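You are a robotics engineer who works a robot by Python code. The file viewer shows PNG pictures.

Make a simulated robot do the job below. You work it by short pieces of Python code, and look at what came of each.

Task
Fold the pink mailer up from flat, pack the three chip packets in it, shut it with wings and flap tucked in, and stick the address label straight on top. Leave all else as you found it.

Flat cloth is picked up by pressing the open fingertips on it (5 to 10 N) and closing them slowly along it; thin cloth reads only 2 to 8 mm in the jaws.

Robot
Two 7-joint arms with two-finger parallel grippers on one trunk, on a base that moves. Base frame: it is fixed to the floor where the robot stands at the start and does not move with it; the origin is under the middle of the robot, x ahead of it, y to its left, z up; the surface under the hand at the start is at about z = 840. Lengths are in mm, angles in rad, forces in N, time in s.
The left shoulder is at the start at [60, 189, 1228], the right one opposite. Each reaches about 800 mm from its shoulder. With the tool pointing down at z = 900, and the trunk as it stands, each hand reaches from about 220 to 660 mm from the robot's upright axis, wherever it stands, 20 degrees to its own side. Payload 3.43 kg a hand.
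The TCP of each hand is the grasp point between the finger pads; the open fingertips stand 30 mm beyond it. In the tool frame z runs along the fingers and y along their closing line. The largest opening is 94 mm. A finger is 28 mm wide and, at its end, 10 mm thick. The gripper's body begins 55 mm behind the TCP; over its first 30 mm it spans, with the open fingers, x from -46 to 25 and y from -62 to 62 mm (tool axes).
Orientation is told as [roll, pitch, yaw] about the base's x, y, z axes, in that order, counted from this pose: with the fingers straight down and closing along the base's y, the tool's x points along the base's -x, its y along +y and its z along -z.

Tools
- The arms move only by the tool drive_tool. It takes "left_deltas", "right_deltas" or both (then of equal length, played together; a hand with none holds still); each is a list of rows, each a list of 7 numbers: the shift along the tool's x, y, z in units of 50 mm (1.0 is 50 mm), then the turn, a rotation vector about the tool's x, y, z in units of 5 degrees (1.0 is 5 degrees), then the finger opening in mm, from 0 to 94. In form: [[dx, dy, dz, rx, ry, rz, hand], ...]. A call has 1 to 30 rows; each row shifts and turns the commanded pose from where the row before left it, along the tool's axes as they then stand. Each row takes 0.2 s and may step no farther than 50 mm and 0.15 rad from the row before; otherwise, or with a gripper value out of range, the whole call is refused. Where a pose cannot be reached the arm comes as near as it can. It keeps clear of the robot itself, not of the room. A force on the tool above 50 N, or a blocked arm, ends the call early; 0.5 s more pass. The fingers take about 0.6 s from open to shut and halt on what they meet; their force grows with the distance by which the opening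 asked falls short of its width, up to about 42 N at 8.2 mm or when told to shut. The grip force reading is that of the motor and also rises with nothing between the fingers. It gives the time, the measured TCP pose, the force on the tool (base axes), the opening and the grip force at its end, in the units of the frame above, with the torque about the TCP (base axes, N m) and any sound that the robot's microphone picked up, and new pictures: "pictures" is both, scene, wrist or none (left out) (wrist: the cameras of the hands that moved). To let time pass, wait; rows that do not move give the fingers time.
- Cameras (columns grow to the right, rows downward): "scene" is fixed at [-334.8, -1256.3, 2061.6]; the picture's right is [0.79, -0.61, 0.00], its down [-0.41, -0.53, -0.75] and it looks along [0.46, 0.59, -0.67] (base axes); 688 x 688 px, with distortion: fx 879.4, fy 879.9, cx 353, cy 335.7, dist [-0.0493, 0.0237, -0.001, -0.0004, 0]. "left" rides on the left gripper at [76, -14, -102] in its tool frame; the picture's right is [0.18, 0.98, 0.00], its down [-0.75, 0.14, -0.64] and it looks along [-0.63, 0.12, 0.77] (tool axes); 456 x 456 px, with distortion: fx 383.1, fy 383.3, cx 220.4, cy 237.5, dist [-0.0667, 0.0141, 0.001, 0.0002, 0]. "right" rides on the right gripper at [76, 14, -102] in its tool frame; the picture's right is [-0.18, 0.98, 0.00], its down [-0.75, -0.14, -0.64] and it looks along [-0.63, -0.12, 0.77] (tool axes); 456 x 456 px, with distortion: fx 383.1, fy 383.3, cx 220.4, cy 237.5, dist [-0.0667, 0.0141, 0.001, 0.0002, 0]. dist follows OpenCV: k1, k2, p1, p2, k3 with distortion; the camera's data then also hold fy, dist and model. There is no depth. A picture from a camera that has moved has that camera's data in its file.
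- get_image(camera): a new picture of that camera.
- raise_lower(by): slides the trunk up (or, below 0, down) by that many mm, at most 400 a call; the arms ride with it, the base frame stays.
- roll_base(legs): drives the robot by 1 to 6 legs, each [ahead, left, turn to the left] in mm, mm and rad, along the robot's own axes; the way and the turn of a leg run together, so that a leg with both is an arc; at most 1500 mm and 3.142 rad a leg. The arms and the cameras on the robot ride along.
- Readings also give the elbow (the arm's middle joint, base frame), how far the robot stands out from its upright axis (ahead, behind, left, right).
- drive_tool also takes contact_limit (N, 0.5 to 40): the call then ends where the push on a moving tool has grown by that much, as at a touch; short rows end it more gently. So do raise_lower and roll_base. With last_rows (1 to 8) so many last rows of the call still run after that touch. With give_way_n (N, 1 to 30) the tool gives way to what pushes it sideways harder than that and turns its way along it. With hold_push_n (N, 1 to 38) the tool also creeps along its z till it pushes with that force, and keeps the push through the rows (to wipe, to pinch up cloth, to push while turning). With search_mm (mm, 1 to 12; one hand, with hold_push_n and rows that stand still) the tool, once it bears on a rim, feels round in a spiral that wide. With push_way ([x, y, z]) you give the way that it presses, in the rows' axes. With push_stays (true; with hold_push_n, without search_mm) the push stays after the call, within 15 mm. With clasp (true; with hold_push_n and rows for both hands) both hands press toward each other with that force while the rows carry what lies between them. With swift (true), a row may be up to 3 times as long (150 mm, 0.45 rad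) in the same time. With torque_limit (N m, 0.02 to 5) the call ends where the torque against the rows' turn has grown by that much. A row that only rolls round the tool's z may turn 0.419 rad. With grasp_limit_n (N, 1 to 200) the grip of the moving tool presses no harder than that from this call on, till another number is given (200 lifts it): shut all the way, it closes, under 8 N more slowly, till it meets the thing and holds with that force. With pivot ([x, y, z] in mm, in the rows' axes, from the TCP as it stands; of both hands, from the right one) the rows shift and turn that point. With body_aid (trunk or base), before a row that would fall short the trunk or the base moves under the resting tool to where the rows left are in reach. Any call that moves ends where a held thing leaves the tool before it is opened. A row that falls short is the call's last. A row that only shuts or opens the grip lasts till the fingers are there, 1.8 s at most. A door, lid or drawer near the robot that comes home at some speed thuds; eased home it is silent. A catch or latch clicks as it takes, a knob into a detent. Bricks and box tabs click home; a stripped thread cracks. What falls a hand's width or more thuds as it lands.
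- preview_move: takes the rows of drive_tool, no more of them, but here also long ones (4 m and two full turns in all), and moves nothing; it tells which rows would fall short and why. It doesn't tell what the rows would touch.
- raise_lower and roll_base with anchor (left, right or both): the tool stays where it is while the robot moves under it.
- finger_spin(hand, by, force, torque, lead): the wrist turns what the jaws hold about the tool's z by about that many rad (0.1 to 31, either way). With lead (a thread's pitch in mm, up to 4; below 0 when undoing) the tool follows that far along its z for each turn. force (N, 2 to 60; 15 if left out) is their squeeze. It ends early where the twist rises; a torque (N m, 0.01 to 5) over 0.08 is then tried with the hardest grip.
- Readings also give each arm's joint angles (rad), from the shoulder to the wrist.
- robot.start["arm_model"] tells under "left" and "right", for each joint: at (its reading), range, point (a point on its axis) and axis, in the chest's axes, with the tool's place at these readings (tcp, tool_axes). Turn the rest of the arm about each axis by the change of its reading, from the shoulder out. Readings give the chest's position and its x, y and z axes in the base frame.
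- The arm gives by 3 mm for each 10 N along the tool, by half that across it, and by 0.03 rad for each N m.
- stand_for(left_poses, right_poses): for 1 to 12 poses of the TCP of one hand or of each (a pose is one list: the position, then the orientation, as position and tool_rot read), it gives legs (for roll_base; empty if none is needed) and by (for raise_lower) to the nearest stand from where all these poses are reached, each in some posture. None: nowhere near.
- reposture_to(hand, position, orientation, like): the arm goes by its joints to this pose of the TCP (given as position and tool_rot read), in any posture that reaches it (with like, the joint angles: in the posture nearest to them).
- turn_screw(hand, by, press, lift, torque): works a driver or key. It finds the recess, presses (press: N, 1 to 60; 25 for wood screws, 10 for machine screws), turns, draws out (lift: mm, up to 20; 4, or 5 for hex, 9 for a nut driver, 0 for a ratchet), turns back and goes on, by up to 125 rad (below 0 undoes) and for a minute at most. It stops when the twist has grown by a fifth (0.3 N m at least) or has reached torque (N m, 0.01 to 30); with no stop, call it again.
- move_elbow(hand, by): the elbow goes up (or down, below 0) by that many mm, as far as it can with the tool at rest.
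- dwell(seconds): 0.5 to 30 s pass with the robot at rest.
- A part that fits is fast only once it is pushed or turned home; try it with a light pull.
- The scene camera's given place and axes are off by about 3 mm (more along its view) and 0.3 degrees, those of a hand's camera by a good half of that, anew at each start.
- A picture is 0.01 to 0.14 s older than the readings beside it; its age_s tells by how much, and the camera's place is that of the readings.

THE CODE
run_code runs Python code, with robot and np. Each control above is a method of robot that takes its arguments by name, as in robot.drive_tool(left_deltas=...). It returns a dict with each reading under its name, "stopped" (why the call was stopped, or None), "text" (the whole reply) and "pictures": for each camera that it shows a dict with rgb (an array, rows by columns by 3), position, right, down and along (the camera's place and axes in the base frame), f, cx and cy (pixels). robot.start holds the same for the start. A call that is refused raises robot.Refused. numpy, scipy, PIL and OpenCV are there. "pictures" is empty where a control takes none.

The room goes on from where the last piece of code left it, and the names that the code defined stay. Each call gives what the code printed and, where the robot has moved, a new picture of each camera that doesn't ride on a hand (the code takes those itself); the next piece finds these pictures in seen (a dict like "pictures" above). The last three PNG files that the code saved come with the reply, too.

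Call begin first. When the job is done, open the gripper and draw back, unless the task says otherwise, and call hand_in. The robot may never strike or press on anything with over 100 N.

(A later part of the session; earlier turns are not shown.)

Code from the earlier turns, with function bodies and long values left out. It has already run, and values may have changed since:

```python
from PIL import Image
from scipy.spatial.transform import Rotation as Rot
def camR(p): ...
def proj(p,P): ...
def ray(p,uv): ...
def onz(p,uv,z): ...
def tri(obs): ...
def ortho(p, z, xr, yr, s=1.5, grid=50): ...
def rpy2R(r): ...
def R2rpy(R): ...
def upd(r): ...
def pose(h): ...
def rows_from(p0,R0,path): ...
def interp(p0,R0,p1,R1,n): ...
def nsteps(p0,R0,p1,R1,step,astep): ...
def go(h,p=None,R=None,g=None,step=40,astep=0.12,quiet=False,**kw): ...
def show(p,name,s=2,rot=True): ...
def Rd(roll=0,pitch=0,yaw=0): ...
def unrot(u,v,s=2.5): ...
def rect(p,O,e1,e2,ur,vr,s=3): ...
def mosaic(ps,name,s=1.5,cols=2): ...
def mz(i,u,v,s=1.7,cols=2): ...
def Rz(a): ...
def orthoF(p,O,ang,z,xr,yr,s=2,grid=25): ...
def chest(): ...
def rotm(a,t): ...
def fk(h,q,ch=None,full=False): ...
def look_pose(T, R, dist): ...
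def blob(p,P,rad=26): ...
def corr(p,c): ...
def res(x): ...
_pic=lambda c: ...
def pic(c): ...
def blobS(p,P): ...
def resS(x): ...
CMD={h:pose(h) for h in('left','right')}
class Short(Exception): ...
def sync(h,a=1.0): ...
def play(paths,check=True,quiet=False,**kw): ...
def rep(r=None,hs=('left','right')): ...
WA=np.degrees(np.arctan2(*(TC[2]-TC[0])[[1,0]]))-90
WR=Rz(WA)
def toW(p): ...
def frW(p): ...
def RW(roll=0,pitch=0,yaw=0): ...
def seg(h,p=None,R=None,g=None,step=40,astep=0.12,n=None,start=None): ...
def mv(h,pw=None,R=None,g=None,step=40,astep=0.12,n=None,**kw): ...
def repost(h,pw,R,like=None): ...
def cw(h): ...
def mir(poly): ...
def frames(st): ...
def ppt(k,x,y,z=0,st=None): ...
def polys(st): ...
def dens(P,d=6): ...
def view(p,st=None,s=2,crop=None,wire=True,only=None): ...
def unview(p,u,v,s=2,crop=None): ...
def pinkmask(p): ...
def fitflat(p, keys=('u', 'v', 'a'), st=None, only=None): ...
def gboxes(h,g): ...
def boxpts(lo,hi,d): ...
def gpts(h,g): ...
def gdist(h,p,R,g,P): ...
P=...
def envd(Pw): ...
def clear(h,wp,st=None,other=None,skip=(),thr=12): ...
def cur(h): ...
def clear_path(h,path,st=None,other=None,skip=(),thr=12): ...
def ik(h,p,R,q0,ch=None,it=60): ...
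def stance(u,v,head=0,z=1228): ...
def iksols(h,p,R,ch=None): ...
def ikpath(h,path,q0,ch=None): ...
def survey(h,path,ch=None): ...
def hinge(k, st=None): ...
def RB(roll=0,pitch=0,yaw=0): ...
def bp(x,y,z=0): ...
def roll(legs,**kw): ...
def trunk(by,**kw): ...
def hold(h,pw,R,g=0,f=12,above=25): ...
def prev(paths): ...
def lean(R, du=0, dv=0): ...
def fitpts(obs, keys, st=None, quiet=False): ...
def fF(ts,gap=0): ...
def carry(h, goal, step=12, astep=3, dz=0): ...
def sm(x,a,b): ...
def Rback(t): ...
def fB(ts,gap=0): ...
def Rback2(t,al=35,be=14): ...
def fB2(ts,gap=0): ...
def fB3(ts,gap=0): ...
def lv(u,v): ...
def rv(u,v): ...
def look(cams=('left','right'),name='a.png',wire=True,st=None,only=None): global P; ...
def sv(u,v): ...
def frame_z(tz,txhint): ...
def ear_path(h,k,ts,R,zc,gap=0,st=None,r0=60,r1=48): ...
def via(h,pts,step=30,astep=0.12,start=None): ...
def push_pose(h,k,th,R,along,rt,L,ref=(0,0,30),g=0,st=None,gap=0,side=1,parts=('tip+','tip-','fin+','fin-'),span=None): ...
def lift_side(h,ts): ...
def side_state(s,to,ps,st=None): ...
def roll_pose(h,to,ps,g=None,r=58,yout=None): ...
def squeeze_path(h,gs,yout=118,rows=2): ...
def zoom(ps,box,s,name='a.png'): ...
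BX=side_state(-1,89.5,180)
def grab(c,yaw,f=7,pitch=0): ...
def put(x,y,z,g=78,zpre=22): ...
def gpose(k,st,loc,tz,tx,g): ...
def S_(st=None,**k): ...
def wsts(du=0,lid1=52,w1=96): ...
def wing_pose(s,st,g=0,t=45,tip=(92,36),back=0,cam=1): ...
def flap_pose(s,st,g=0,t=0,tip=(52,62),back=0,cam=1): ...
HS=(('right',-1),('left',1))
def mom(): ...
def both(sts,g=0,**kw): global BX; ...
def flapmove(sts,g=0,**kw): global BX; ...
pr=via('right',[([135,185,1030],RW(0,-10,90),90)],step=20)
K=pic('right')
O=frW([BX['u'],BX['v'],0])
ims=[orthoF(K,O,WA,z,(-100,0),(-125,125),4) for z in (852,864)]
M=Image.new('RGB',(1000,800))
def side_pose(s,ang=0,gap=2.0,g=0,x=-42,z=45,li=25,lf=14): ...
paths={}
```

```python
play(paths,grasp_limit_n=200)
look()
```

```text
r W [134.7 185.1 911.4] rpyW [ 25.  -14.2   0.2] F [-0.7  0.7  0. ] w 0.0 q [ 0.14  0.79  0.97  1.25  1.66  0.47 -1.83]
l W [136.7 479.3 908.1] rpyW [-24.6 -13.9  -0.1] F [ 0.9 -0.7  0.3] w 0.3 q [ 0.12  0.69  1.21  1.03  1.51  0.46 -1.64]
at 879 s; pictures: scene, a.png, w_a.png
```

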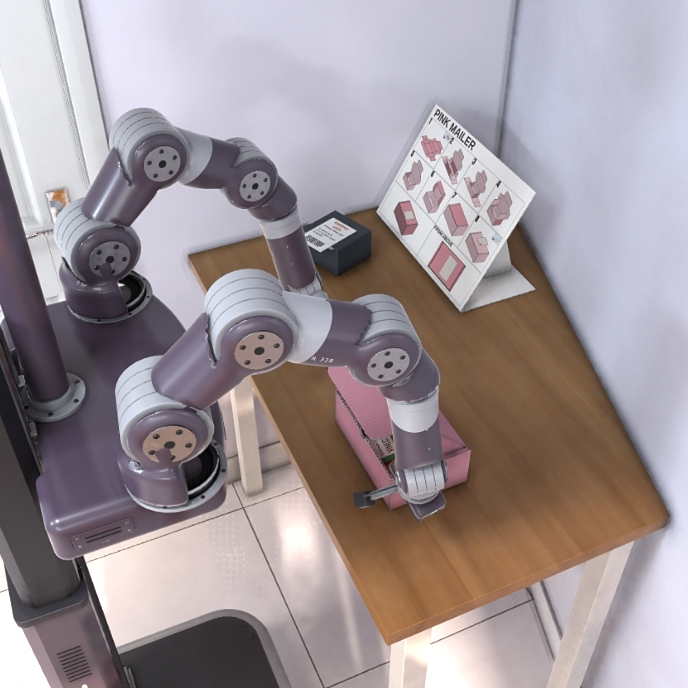

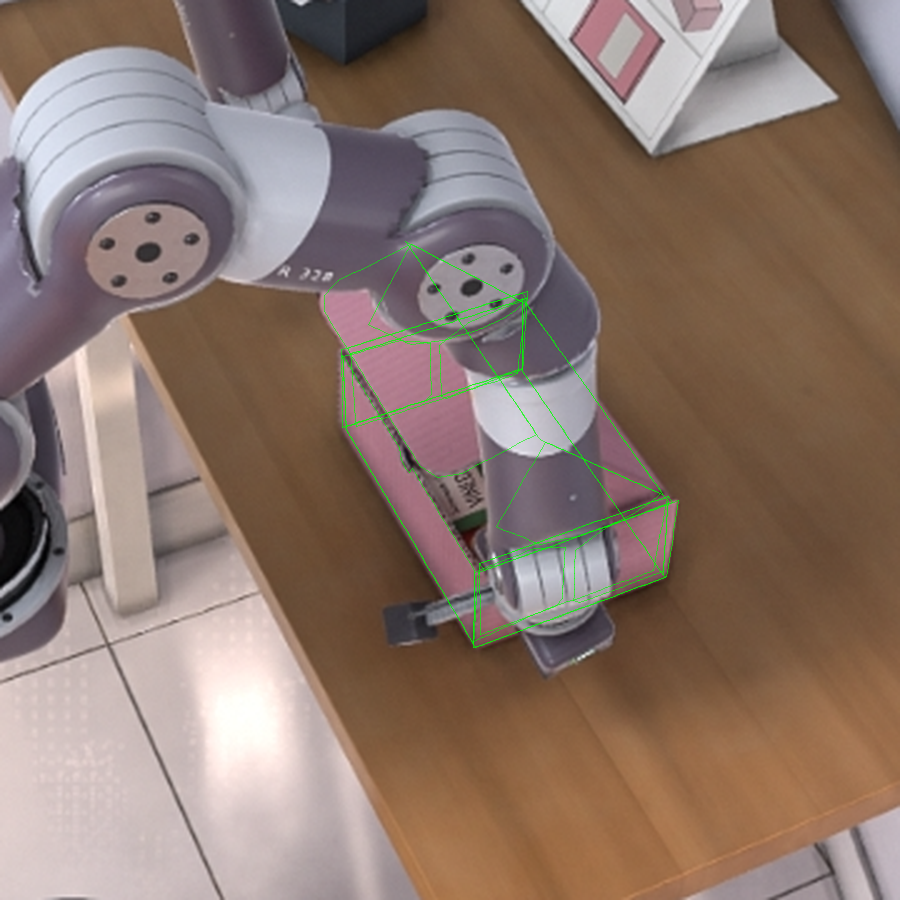

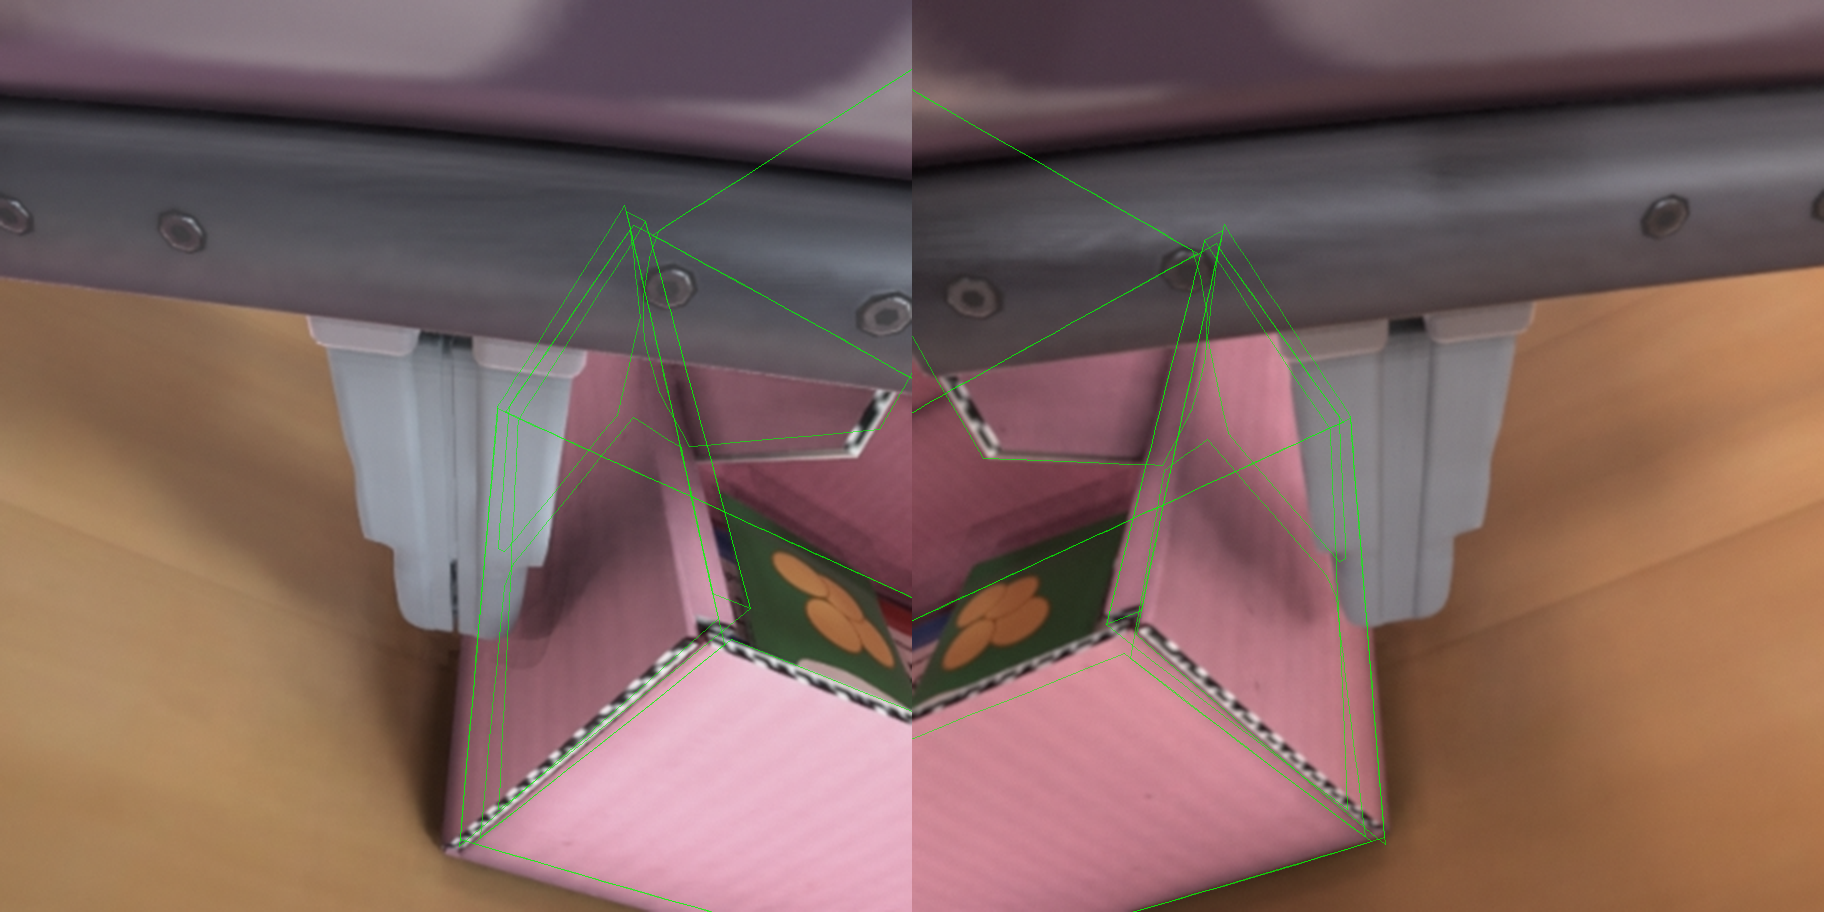

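```python
play({h:seg(h,*side_pose(s,gap=2),step=2) for h,s in HS},contact_limit=4)
r=play({h:[cur(h)]*8 for h,s in HS},hold_push_n=6,clasp=True); mom()
for h,s in HS: print((toW(pose(h)[0])-toW(side_pose(s)[0])).round(1),(cw(h)-toW(side_pose(s)[0])).round(1))
```

```text
r W [135.5 195.7 910.8] rpyW [ 25.  -14.    0.2] F [-0.3  0.5 -0.3] w 0.0 q [ 0.11  0.79  0.98  1.24  1.68  0.46 -1.82]
l W [137.6 470.  909.2] rpyW [-24.6 -14.   -0.1] F [-0.5 -0.1  0.5] w 0.3 q [ 0.1   0.67  1.22  1.03  1.53  0.45 -1.63]
r W [136.  196.7 911.6] rpyW [ 24.6 -14.2   0.2] F [ 0.4 -6.  -1.3] w 0.0 q [ 0.1   0.78  0.99  1.24  1.69  0.46 -1.83]
l W [136.5 468.2 909.6] rpyW [-24.7 -14.   -0.1] F [-0.5  5.9 -1. ] w 0.3 q [ 0.09  0.67  1.23  1.02  1.55  0.45 -1.64]
  M [array([-0.11,  0.  , -0.02]), array([0.14, 0.03, 0.04])] grip 32.3 0.1
[-0.   0.3  1.3] [-0.   0.3  1.3]
[ 0.5 -3.4 -0.7] [ 0.5 -3.4 -0.7]
at 883 s; pictures: scene
```

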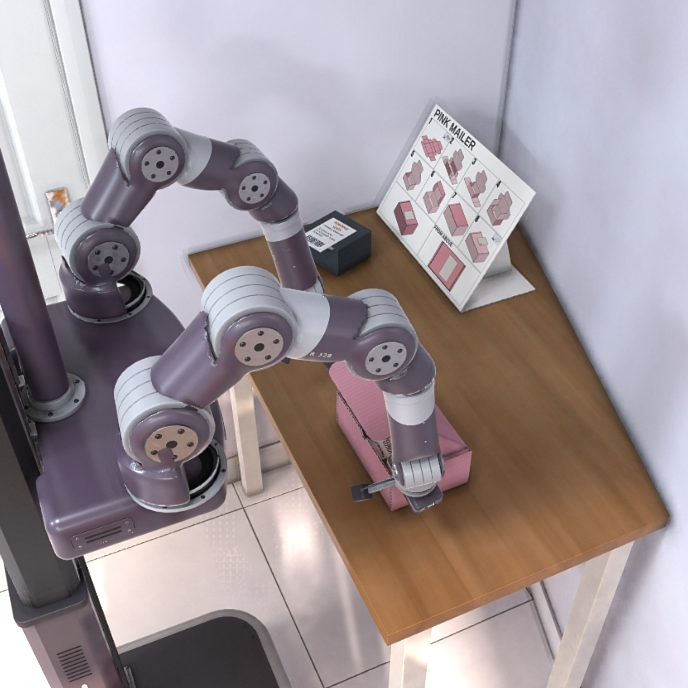

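```python
def tilt(a0,a1,n):
    c=bp(75.5,0,-2); paths={}
    for h,s in HS:
        p,R=CMD[h]; pw=toW(p); pa=[]
        for a in np.linspace(0,a1-a0,n+1)[1:]:
            Rt=Rz(BX['a'])@Rot.from_euler('y',a,degrees=True).as_matrix()@Rz(-BX['a'])
            pa.append((frW(Rt@(pw-c)+c),WR@Rt@WR.T@R,0))
        paths[h]=pa+[pa[-1]]*5
    return play(paths,hold_push_n=6,clasp=True)
r=tilt(0,20,16)
look(st=S_(ry=20,u=BX['u']+75.5*(1-np.cos(np.radians(20))),dz=75.5*np.sin(np.radians(20))),wire=False)
```

```text
r W [168.9 197.2 949.6] rpyW [24.6  6.   0.2] F [-1.1 -6.4 -0.6] w 0.0 q [ 0.08  1.07  0.33  1.39  0.75  0.64 -0.74]
l W [167.8 468.6 947.3] rpyW [-24.6   5.7   0.1] F [ 0.4  6.2 -0.2] w 0.3 q [ 0.07  0.96  0.56  1.23  0.74  0.65 -0.7 ]
at 887 s; pictures: scene, a.png, w_a.png
```

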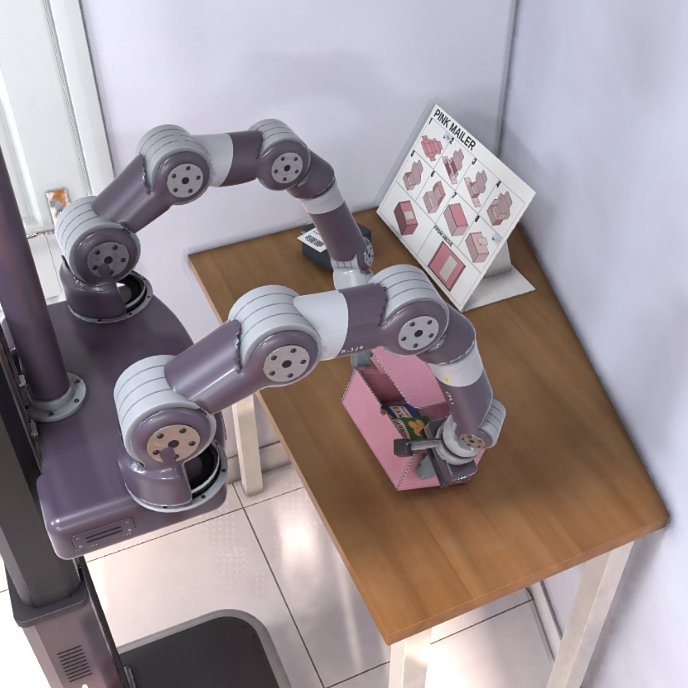

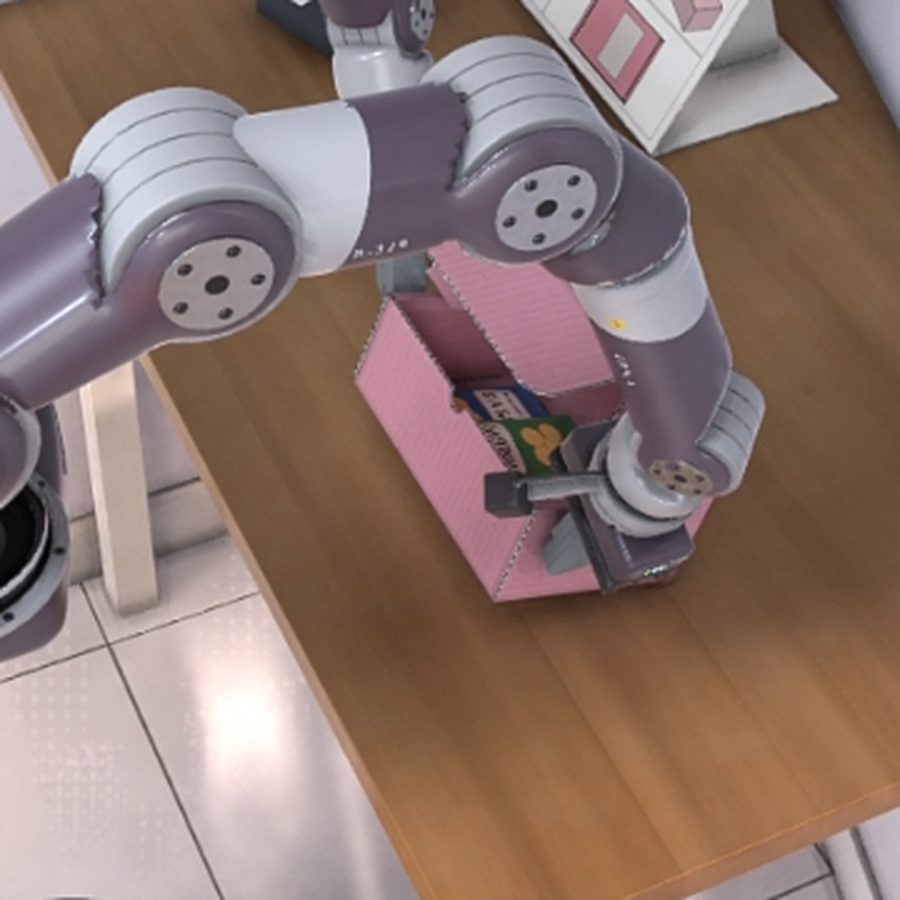

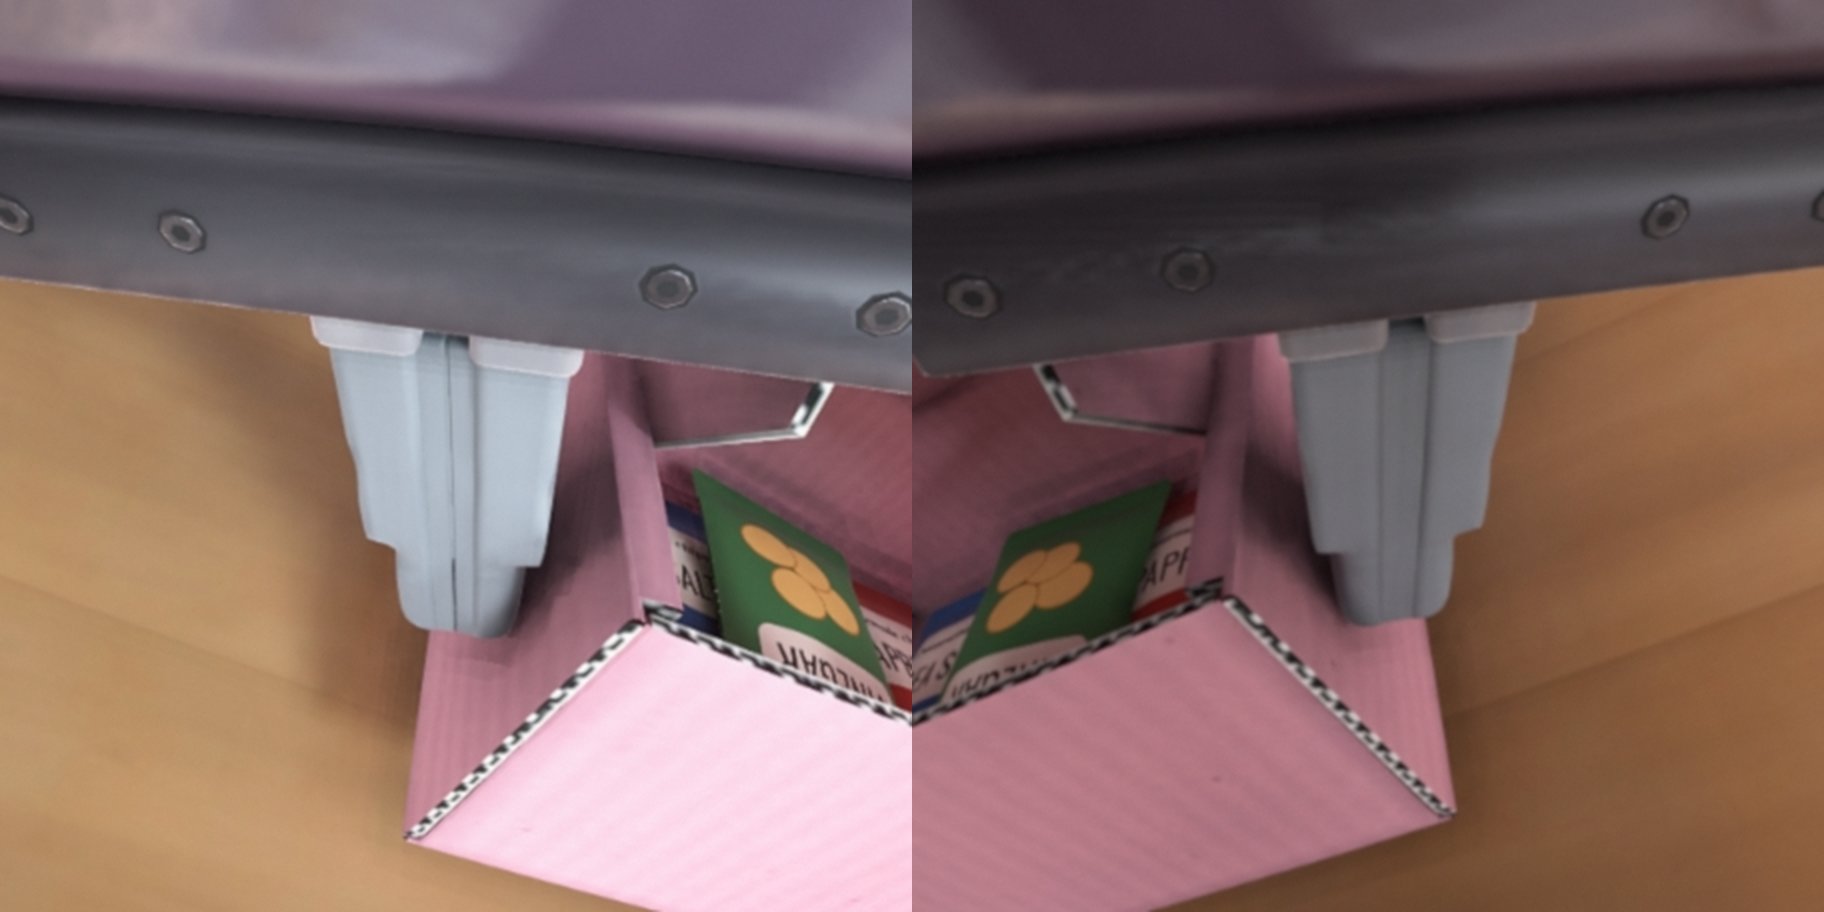

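```python
T20=dict(P)
r=tilt(20,28,8)
r=upd(robot.dwell(seconds=1)); rep(r)
T28={c:pic(c) for c in ('left','right')}
ims=[view(T20['left'],None,4,(300,180,456,380),False),view(T28['left'],None,4,(300,180,456,380),False),view(T20['right'],None,4,(0,180,156,380),False),view(T28['right'],None,4,(0,180,156,380),False)]
M=Image.new('RGB',(624*2,1600)); [M.paste(im,(624*(i%2),800*(i//2))) for i,im in enumerate(ims)]; M.save('z.png')
```

```text
r W [184.7 198.3 960.5] rpyW [24.6 14.2  0.3] F [-0.2 -5.8 -0.3] w 0.0 q [ 0.07  1.18  0.2   1.25  0.55  0.86 -0.47]
l W [182.9 467.2 959.3] rpyW [-24.7  13.8  -0. ] F [-0.3  5.8 -0.5] w 0.3 q [ 0.07  1.08  0.42  1.13  0.56  0.86 -0.45]
l W [182.9 467.2 959.3] rpyW [-24.7  13.8  -0. ] F [ 0.3  4.9 -0.9] w 0.3 q [ 0.07  1.08  0.42  1.13  0.56  0.86 -0.45]
r W [184.7 198.3 960.5] rpyW [24.6 14.1  0.3] F [ 0.4 -5.4 -0.8] w 0.0 q [ 0.07  1.18  0.2   1.25  0.55  0.86 -0.47]
at 891 s; pictures: scene, z.png
```

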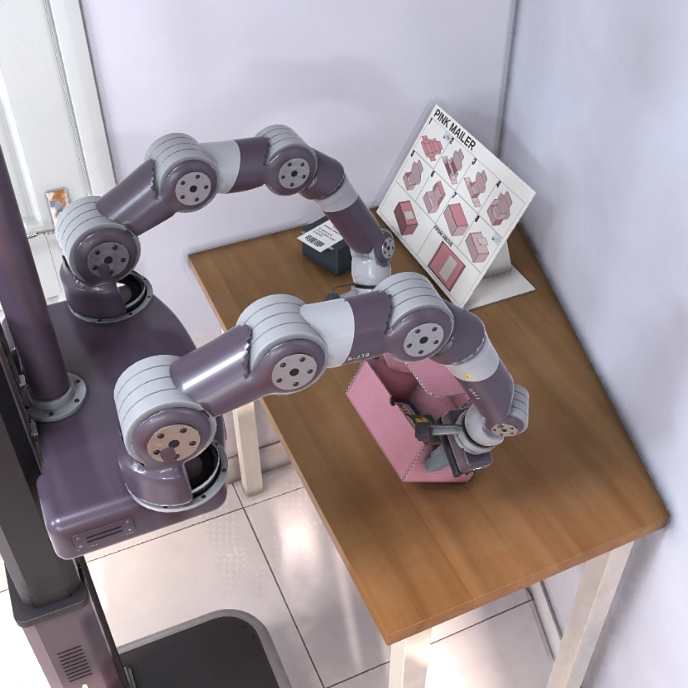

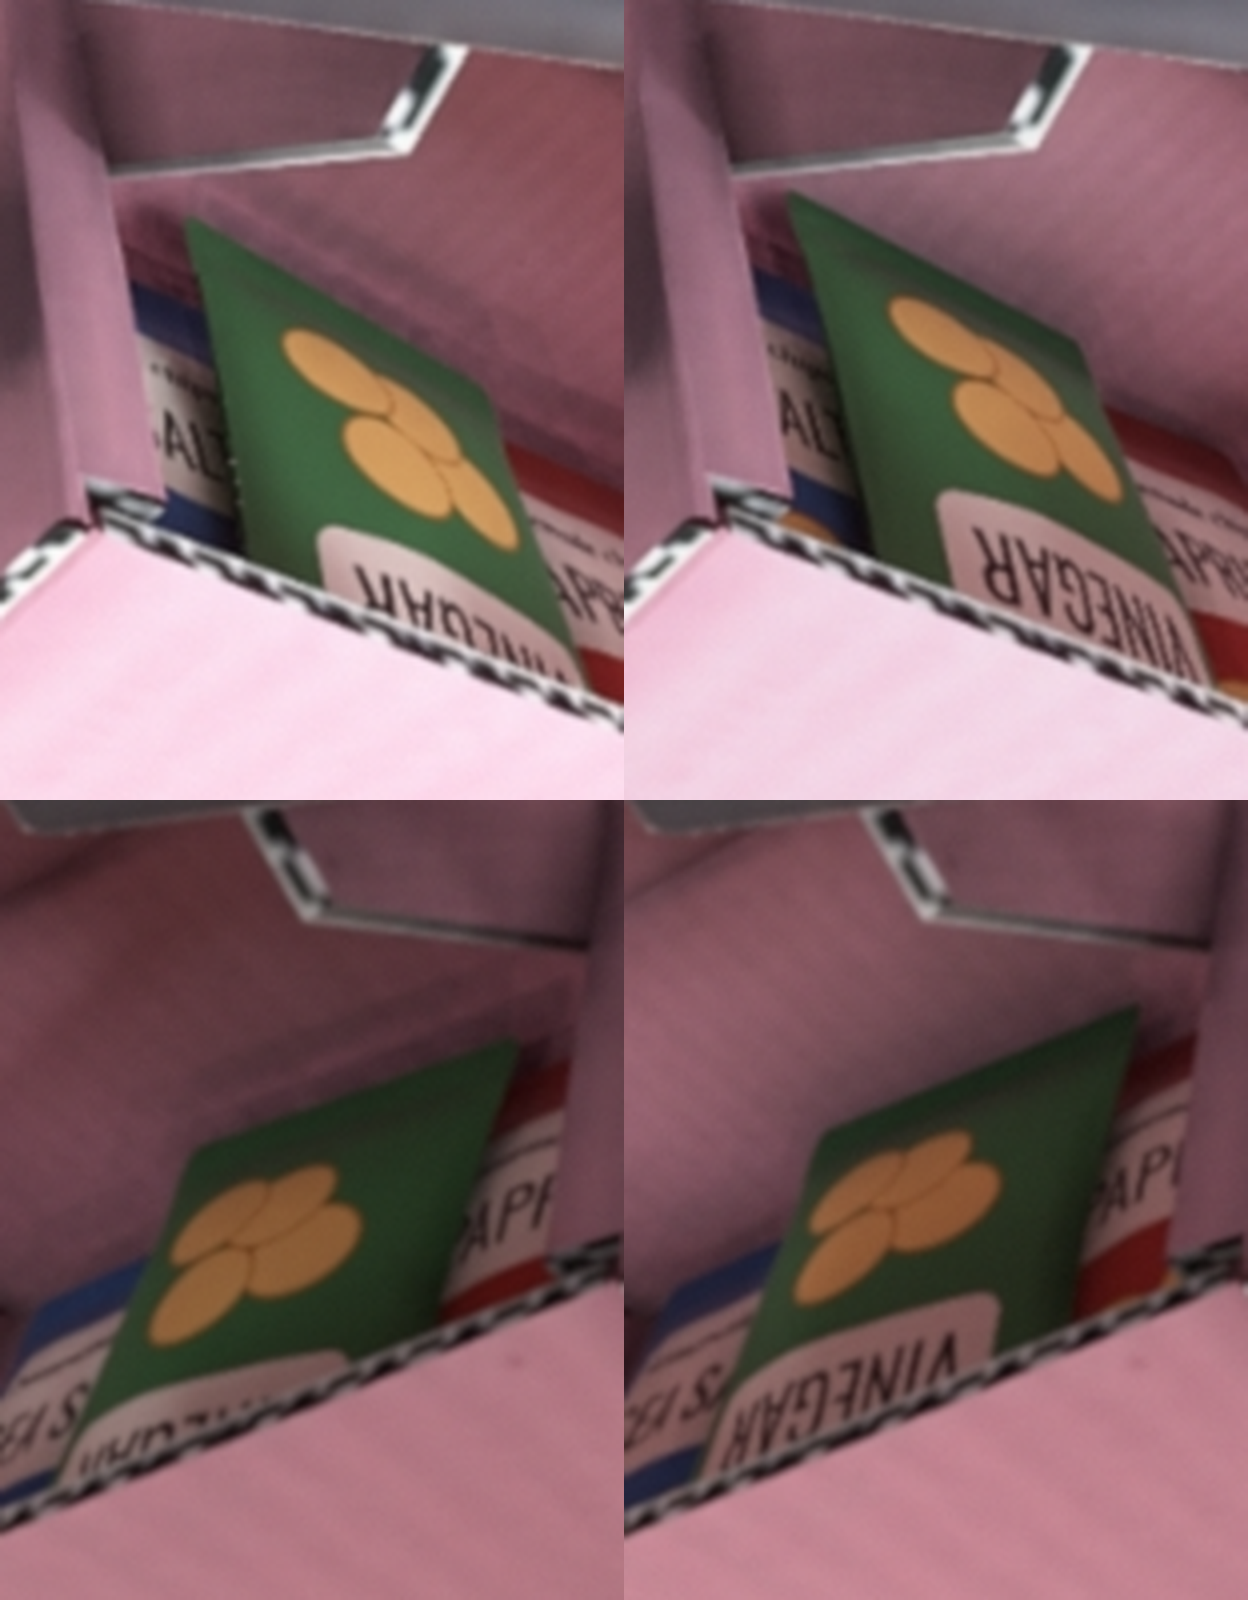

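```python
r=tilt(28,0,22)
play({h:via(h,[(cw(h)+[0,s*8,0],None,0)],step=3)+[] for h,s in HS},quiet=True)
play({h:via(h,[(cw(h)+[0,s*45,10],None,0),(cw(h)+[0,s*60,110],None,0)],step=20) for h,s in HS},quiet=True)
pr=via('right',[([125,120,1030],RW(0,-5,60),80),([133,180,1030],RW(0,-10,90),90)],step=25)
print(clear_path('right',pr,thr=30))
play({'right':pr})
look(('right',))
K=P['right']
O=frW([BX['u'],BX['v'],0])
ims=[orthoF(K,O,WA,z,(-100,0),(-125,125),4) for z in (852,864)]
M=Image.new('RGB',(1000,800)); [M.paste(im,(0,400*i)) for i,im in enumerate(ims)]; M.save('z2.png')
```

```text
r W [138.4 198.3 912.5] rpyW [ 24.4 -13.8  -0. ] F [-0.7 -5.   1.1] w 0.0 q [ 0.1   0.78  0.98  1.24  1.68  0.45 -1.79]
l W [136.6 471.4 909.4] rpyW [-24.6 -14.   -0.1] F [0.3 6.4 1.6] w 0.3 q [ 0.09  0.67  1.23  1.02  1.54  0.45 -1.63]
{}
r W [ 131.5  181.4 1029.5] rpyW [ -0.4 -10.   90.3] F [0.8 0.1 0.7] w 90.0 q [ 0.    0.55  0.64  1.59  0.48  0.39 -2.03]
at 903 s; pictures: scene, a.png, w_a.png, z2.png
```

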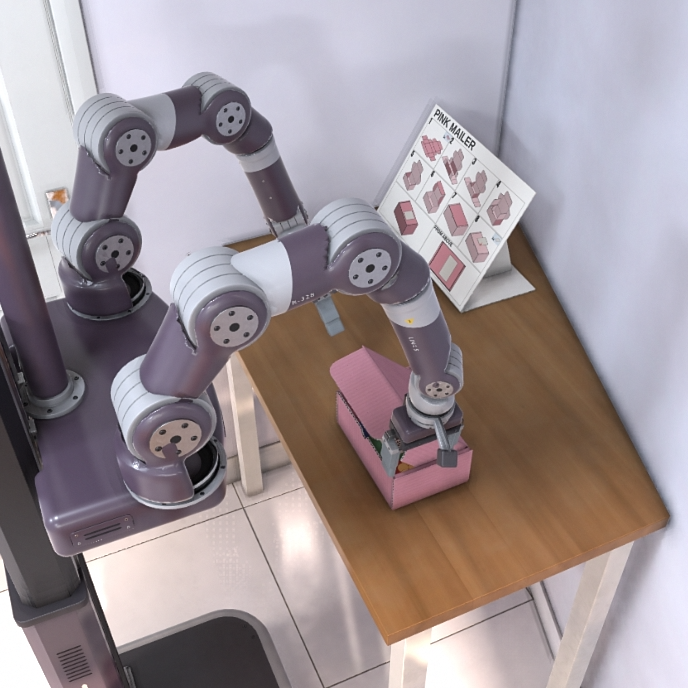

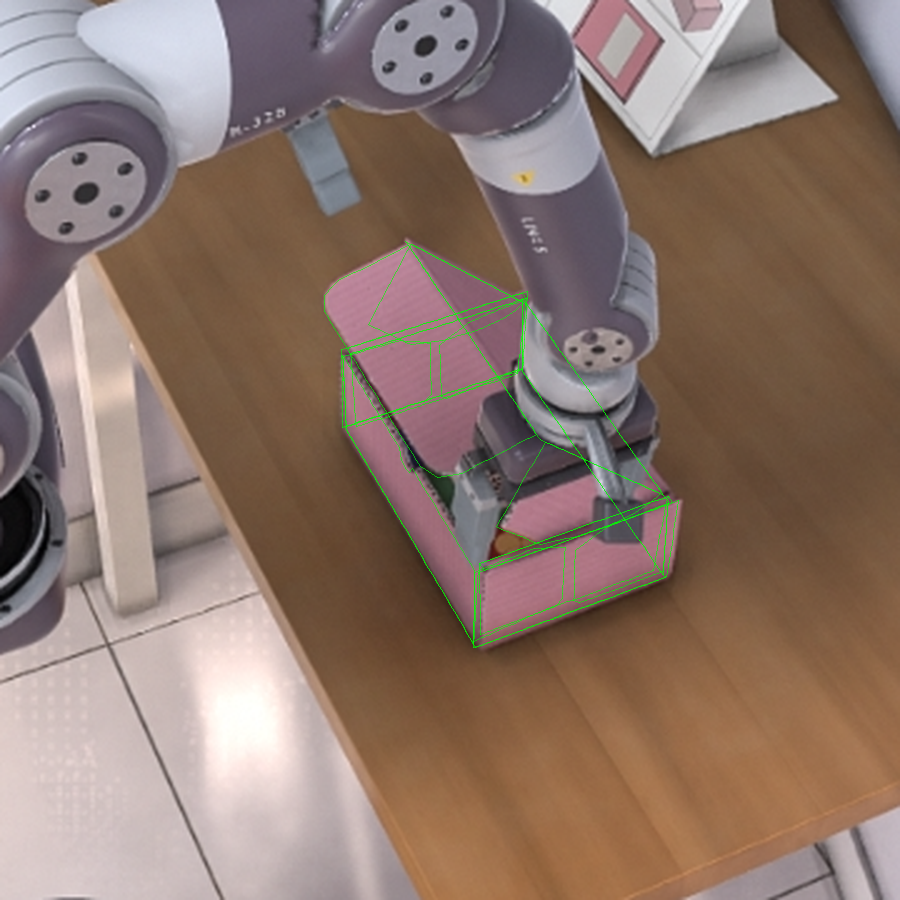

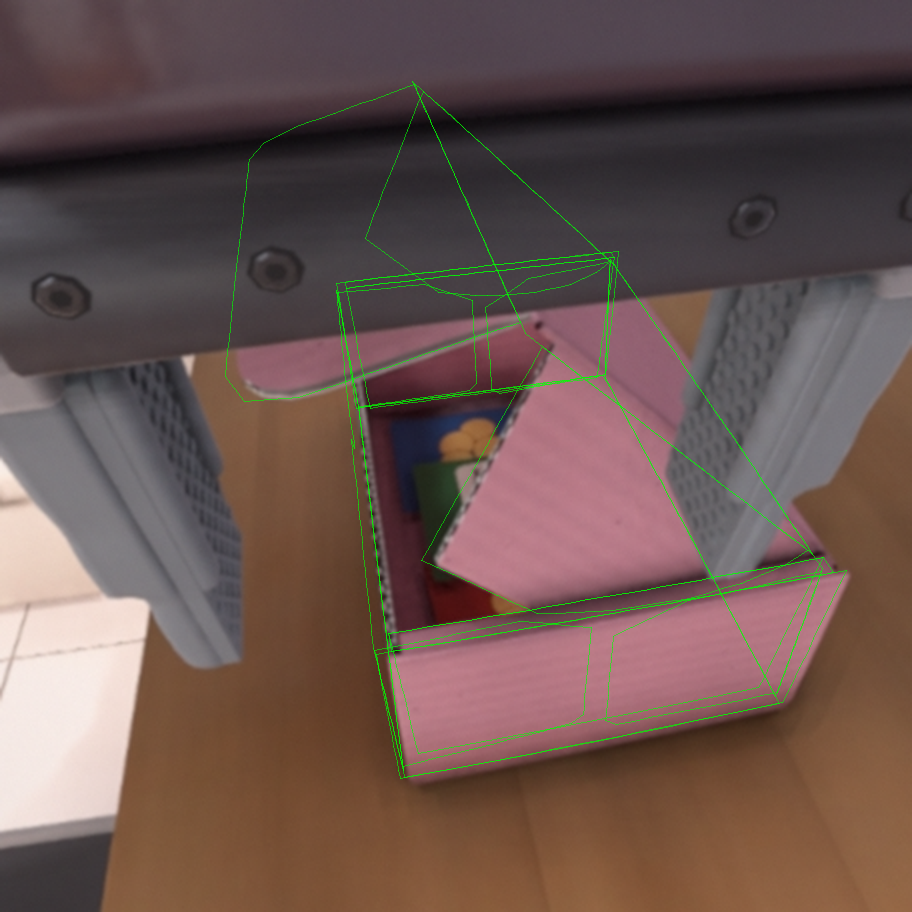

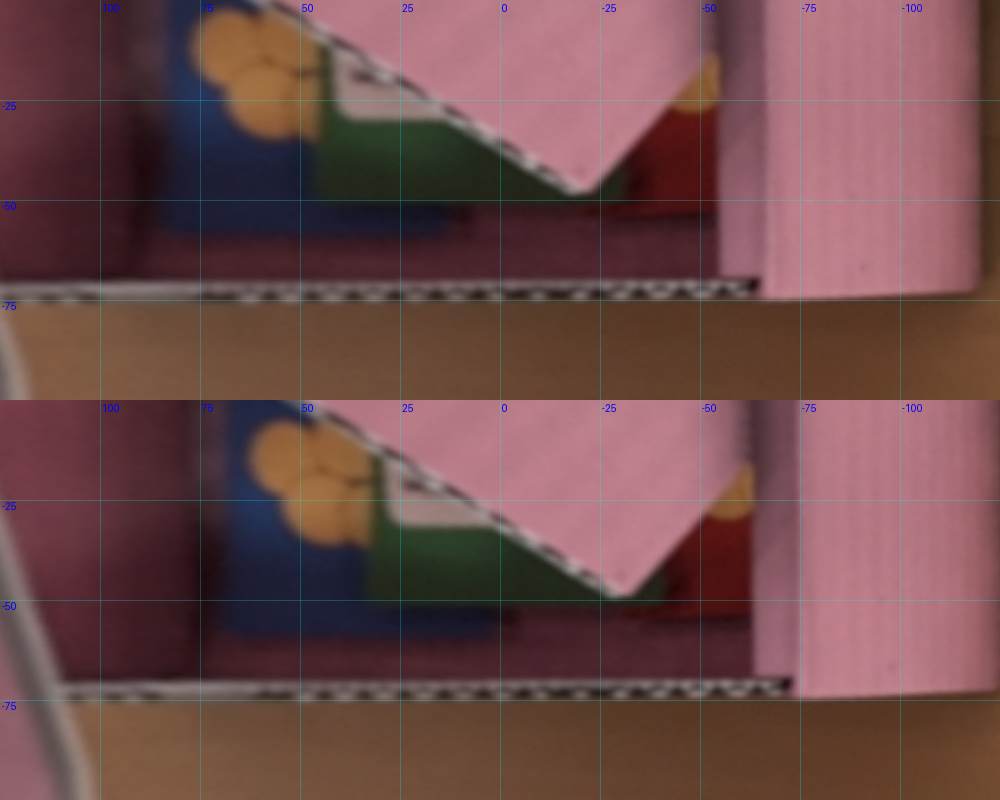

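```python
pl=via('left',[([125,548,1030],RW(0,-5,-60),80),([133,492,1030],RW(0,-10,-90),90)],step=25)
print(clear_path('left',pl,thr=30))
play({'left':pl})
BX['u']+=3
look()
```

```text
{}
l W [ 131.6  489.6 1029.1] rpyW [  0.  -10.  -90.1] F [ 0.1  0.2 -0.4] w 90.0 q [ 0.01  0.41  0.91  1.4   0.4   0.46 -1.94]
at 906 s; pictures: scene, a.png, w_a.png
```

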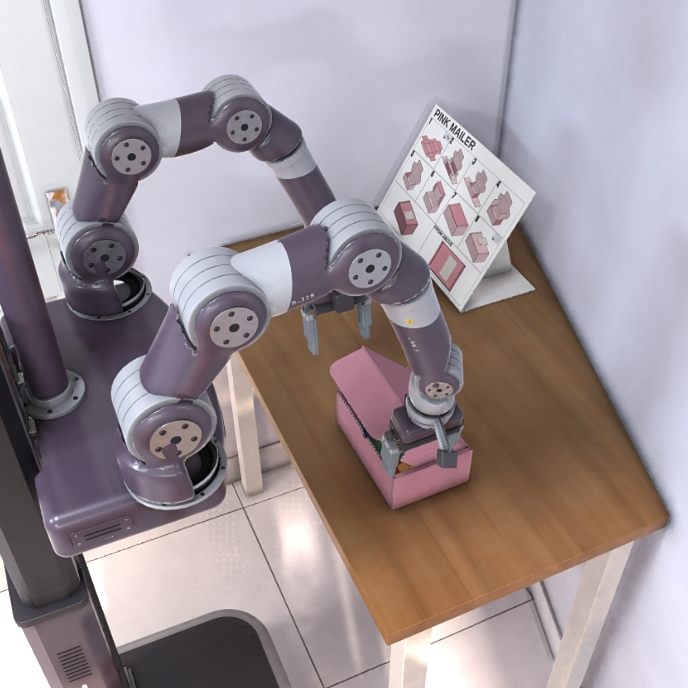

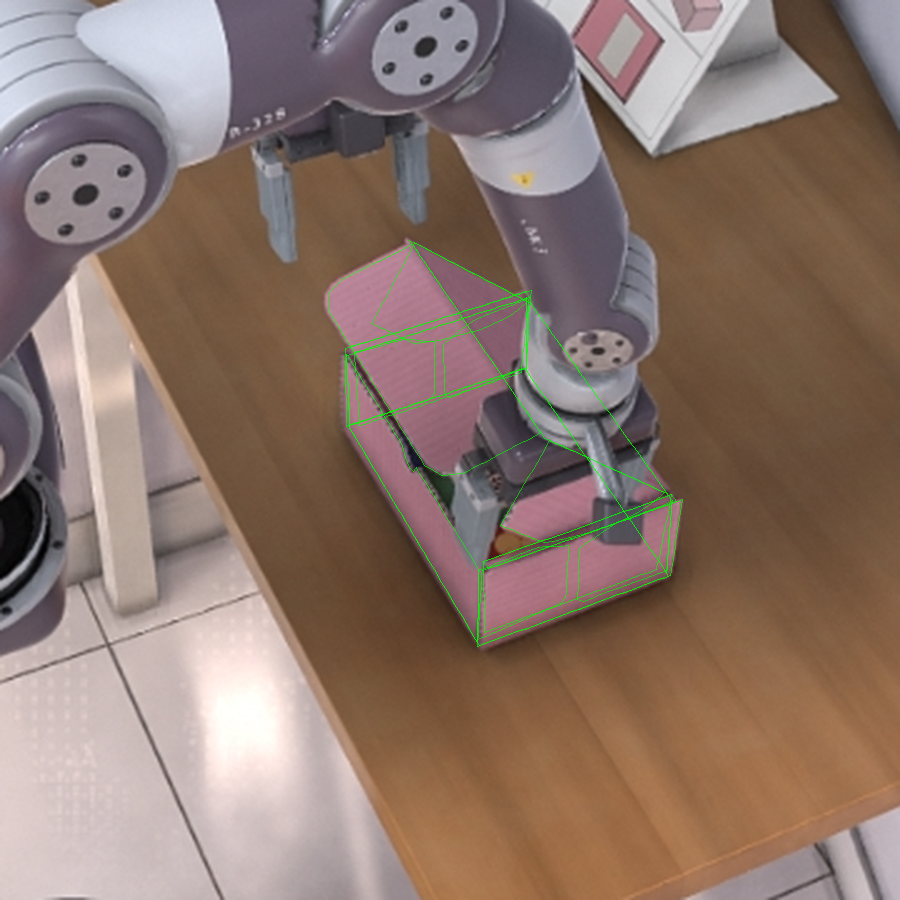

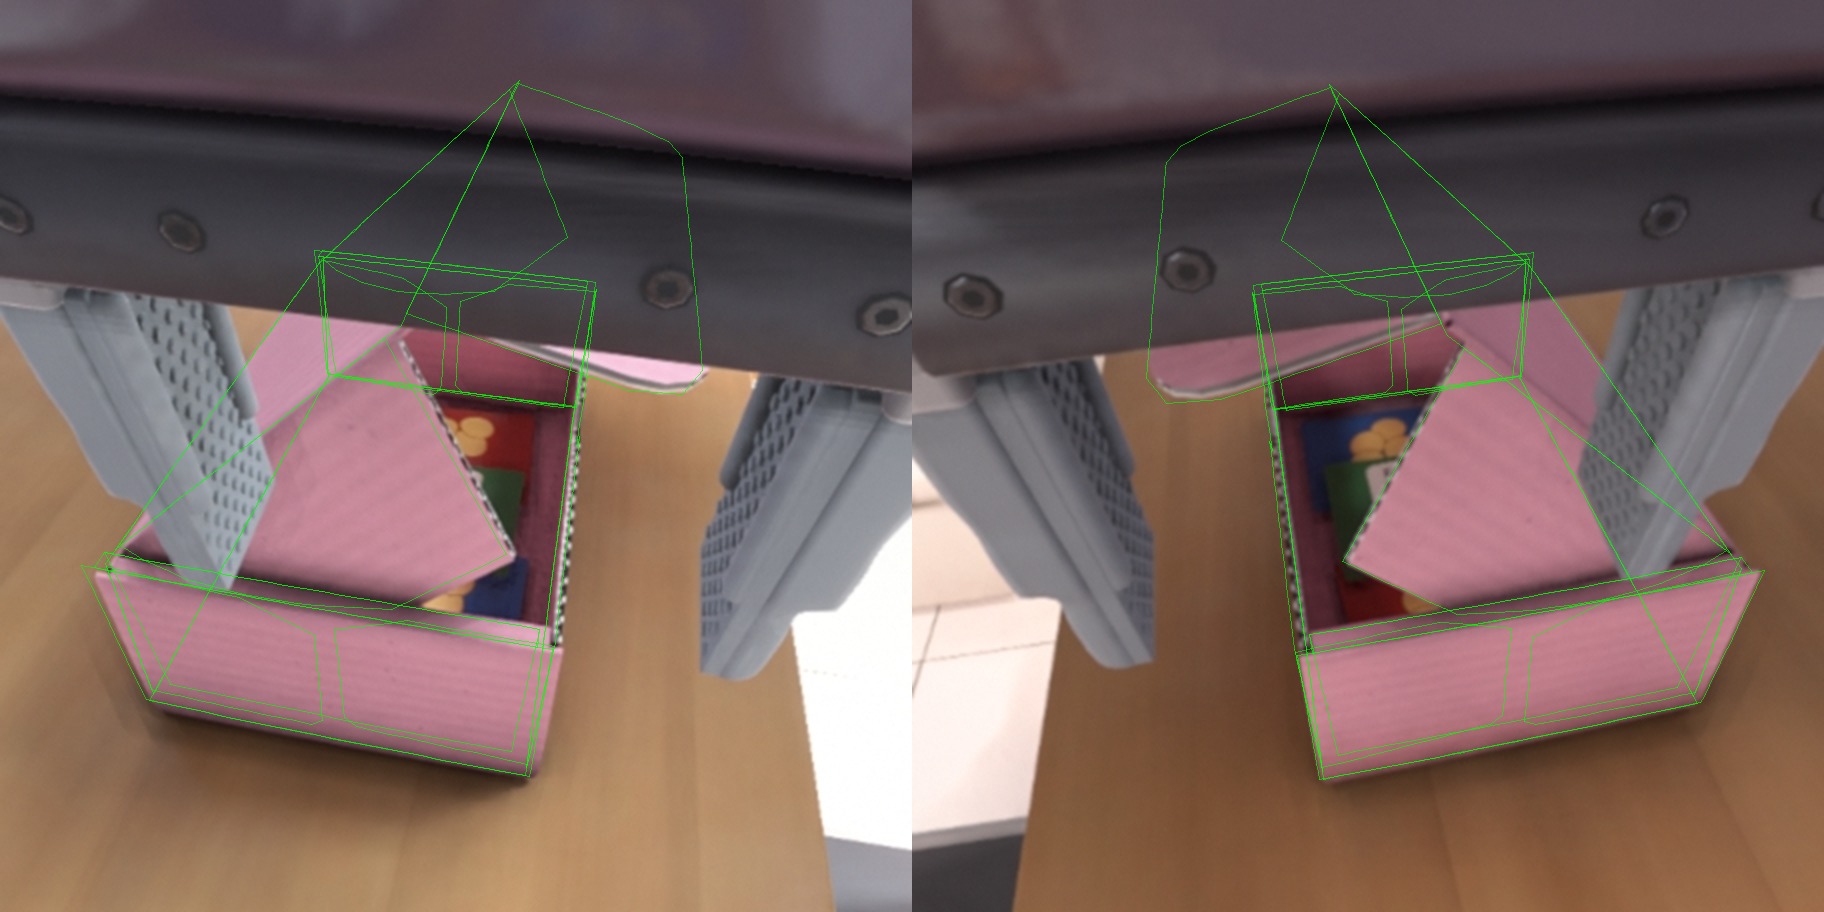

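```python
Lp,Rp,Sp=P['left'],P['right'],P['scene']
obs=[(Lp,lv(95,573),'oL',76,194.5),(Lp,lv(563,650),'oL',-76,194.5),(Lp,lv(514,555),'wL',267,173.5),(Lp,lv(402,341),'wL',291,103),(Lp,lv(556,645),'F',-154.5,109.5),(Lp,lv(122,553),'lid',154.5,103),(Lp,lv(706,370),'flap',372,78),
(Rp,rv(1760,572),'oR',76,-194.5),(Rp,rv(1301,657),'oR',-76,-194.5),(Rp,rv(1349,563),'wR',267,-173.5),(Rp,rv(1464,341),'wR',291,-103),(Rp,rv(1305,651),'F',-154.5,-109.5),(Rp,rv(1733,553),'lid',154.5,-103),(Rp,rv(1450,322),'lid',297,-103),(Rp,rv(1150,372),'flap',372,-78)]
st=fitpts(obs,['u','v','a','lid','flap','B','F','dz'])
st=fitpts(obs,['u','v','a','lid','flap','B','F'])
BX=st
hp=ppt('lid',154.5,0); ft=ppt('F',-154.5,0); print('hinge',hp-bp(0,0),'front top',ft-bp(0,0))
for psi in (100,103,105,107,110,113):
    print(psi,np.sqrt(142.5**2+75**2+2*142.5*75*np.cos(np.radians(psi))).round(1),'avail',(np.linalg.norm(hp-ft)-2.5).round(1))
```

```text
{'u': 184.5, 'v': 334.8, 'a': 0.9, 'lid': 41.7, 'flap': 60.5, 'B': 92.8, 'F': 91.5, 'dz': 0.1} res [ 3.3 -0.2 -1.3 -1.2 -1.7  0.2  4.4  1.2 -0.2  1.3  0.8 -0.4 -2.3  1.3 -0.9  2.3  2.3 -0.9  2.7  1.2 -2.1 -2.1  0.2  1.2  1.7  2.1 -1.3 -3.1  0.9 -3.3]
{'u': 184.5, 'v': 334.8, 'a': 0.9, 'lid': 41.7, 'flap': 60.5, 'B': 92.8, 'F': 91.5} res [ 3.3 -0.3 -1.3 -1.3 -1.7  0.2  4.5  1.1 -0.2  1.2  0.7 -0.5 -2.3  1.3 -0.8  2.2  2.3 -1.   2.7  1.2 -2.1 -2.1  0.1  1.1  1.8  2.  -1.3 -3.1  0.9 -3.3]
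hinge [70.61  1.11 79.91] front top [-72.45  -1.14  79.97]
100 149.1 avail 140.6
103 145.3 avail 140.6
105 142.8 avail 140.6
107 140.3 avail 140.6
110 136.5 avail 140.6
113 132.6 avail 140.6
at 906 s; pictures: none, as the robot has not moved
```

```python
from scipy.optimize import brentq
G0=72; YR=-5
def geo(phi,psi,st=None):
    st=st or BX; H=Rz(-st['a'])@(ppt('lid',154.5,0,0,st)-bp(0,0)); H=H[[0,2]]
    f=np.radians(phi); q=np.radians(phi+psi)
    dl=np.array([-np.sin(f),np.cos(f)]); df=np.array([-np.sin(q),np.cos(q)]); nl=np.array([np.cos(f),np.sin(f)]); nf=np.array([np.cos(q),np.sin(q)])
    return H,H+142.5*dl,dl,df,nl,nf
def from_AB(A,B,g,y):
    e=(A-B)/np.linalg.norm(A-B); tz=np.array([e[1],0,-e[0]]); m=(A+B)/2
    tcp=np.array([m[0],y,m[1]])-30*tz
    return (frW(bp(*tcp)),frame_z(tz,(0,-1,0)),g)
def astride(phi,psi,b,g=G0,t=3.3,y=YR,info=False):
    H,C,dl,df,nl,nf=geo(phi,psi); B=C+b*df+t*nf
    a=brentq(lambda a:np.linalg.norm(C-a*dl+t*nl-B)-g,max(0,-b*np.cos(np.radians(psi))),140); A=C-a*dl+t*nl
    if info: print('phi',phi,'psi',psi,'a %.0f'%a,'A',A.round(0),'B',B.round(0),'lean %.1f'%np.degrees(np.arctan2(*(A-B)[::-1])),'tip',(C+75*df).round(1))
    return from_AB(A,B,g,y)
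phi0=BX['lid']+BX['B']-90
KEY=[(phi0,60.5,61),(47,90,60),(50,112,54),(58,112,49),(66,111,42)]
for k in KEY: astride(*k,info=True)
def stop_pose(gap=2,li=28,lf=6,y=5,z=48):
    a=np.radians(li); tz=np.array([0,-np.sin(a),-np.cos(a)]); tx=np.array([0,np.cos(a),-np.sin(a)])
    Ry=Rot.from_euler('y',-lf,degrees=True).as_matrix(); R=frame_z(Ry@tz,Ry@tx)
    tcp=bp(110,y,z)-30*(WR.T@R)[:,2]
    pts=np.vstack([boxpts(*gboxes('left',0)[b],1.5) for b in ('tip+','tip-','fin+','fin-')])@(WR.T@R).T+tcp
    Rb,tb=frames(BX)['B']; loc=(pts-tb)@Rb; m=loc[:,0]<=156
    d=(-loc[m,2]).min()-1.3-gap
    return (frW(tcp-Rz(BX['a'])@[d,0,0]),R,0)
sp=stop_pose(); print(toW(sp[0])-bp(0,0),clear('left',sp,thr=30))
for stn in ((-303,338),(-270,350)):
    survey('left',[sp,sp],stance(*stn,0,1311)); survey('right',[astride(*k) for k in KEY],stance(*stn,0,1311))
sts=[S_(lid=k[0]-BX['B']+90,flap=k[1]) for k in KEY]
print(clear_path('right',[astride(*k) for k in KEY],sts,other=sp,thr=25))
```

```text
phi 44.43106580151078 psi 60.5 a 14 A [-17. 174.] B [-89. 169.] lean 4.0 tip [-101.6  162.3]
phi 47 psi 90 a 31 A [ -9. 158.] B [-77. 135.] lean 18.5 tip [-84.7 122.2]
phi 50 psi 112 a 64 A [ 13. 133.] B [-58. 121.] lean 9.3 tip [-61.7 100.2]
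phi 58 psi 112 a 67 A [  8. 123.] B [-62. 108.] lean 11.9 tip [-63.3  81.6]
phi 66 psi 111 a 69 A [  5. 113.] B [-65.  96.] lean 13.4 tip [-63.5  63. ]
[88.44 20.48 74.34] {'B': (3.4, 'fin-'), 'lid': (-3.5, 'rail'), 'wL': (16.8, 'body')}
  start [-0.15  1.39  0.28  0.83  0.84  0.64 -2.11] end [-0.15  1.39  0.28  0.82  0.84  0.64 -2.11] err 0.0 min|q6| 0.64 margin 0.32 (j6)
  start [-0.15  1.45  0.11  0.96 -2.27 -0.62  0.99] end [-0.15  1.45  0.12  0.95 -2.27 -0.62  0.99] err 0.0 min|q6| 0.62 margin 0.56 (j3)
  start [-0.46  0.74  0.28  1.7  -0.08  0.36 -1.05] end [-0.48  0.79  0.56  1.49 -0.85  0.14 -0.27] err 0.0 min|q6| 0.14 margin 0.60 (j6)
  start [-0.19  1.19  0.57  0.81  0.94  0.58 -2.2 ] end [-0.19  1.18  0.61  0.77  0.93  0.58 -2.18] err 0.0 min|q6| 0.58 margin 0.38 (j6)
  start [-0.19  1.37  0.13  1.16 -2.07 -0.53  0.79] end [-0.19  1.36  0.14  1.16 -2.08 -0.53  0.8 ] err 0.0 min|q6| 0.53 margin 0.59 (j3)
  start [-0.47  0.65  0.34  1.82 -0.11  0.26 -1.01] end [-0.49  0.57  0.9   1.4  -1.02  0.12 -0.09] err 0.0 min|q6| 0.11 margin 0.42 (j3)
{'lid': (3.3, 1, 'tip-'), 'flap': (3.3, 1, 'tip+'), 'other': (14.0, 2, 'tip-'), 'F': (14.0, 4, 'tip+')}
at 906 s; pictures: none, as the robot has not moved
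```

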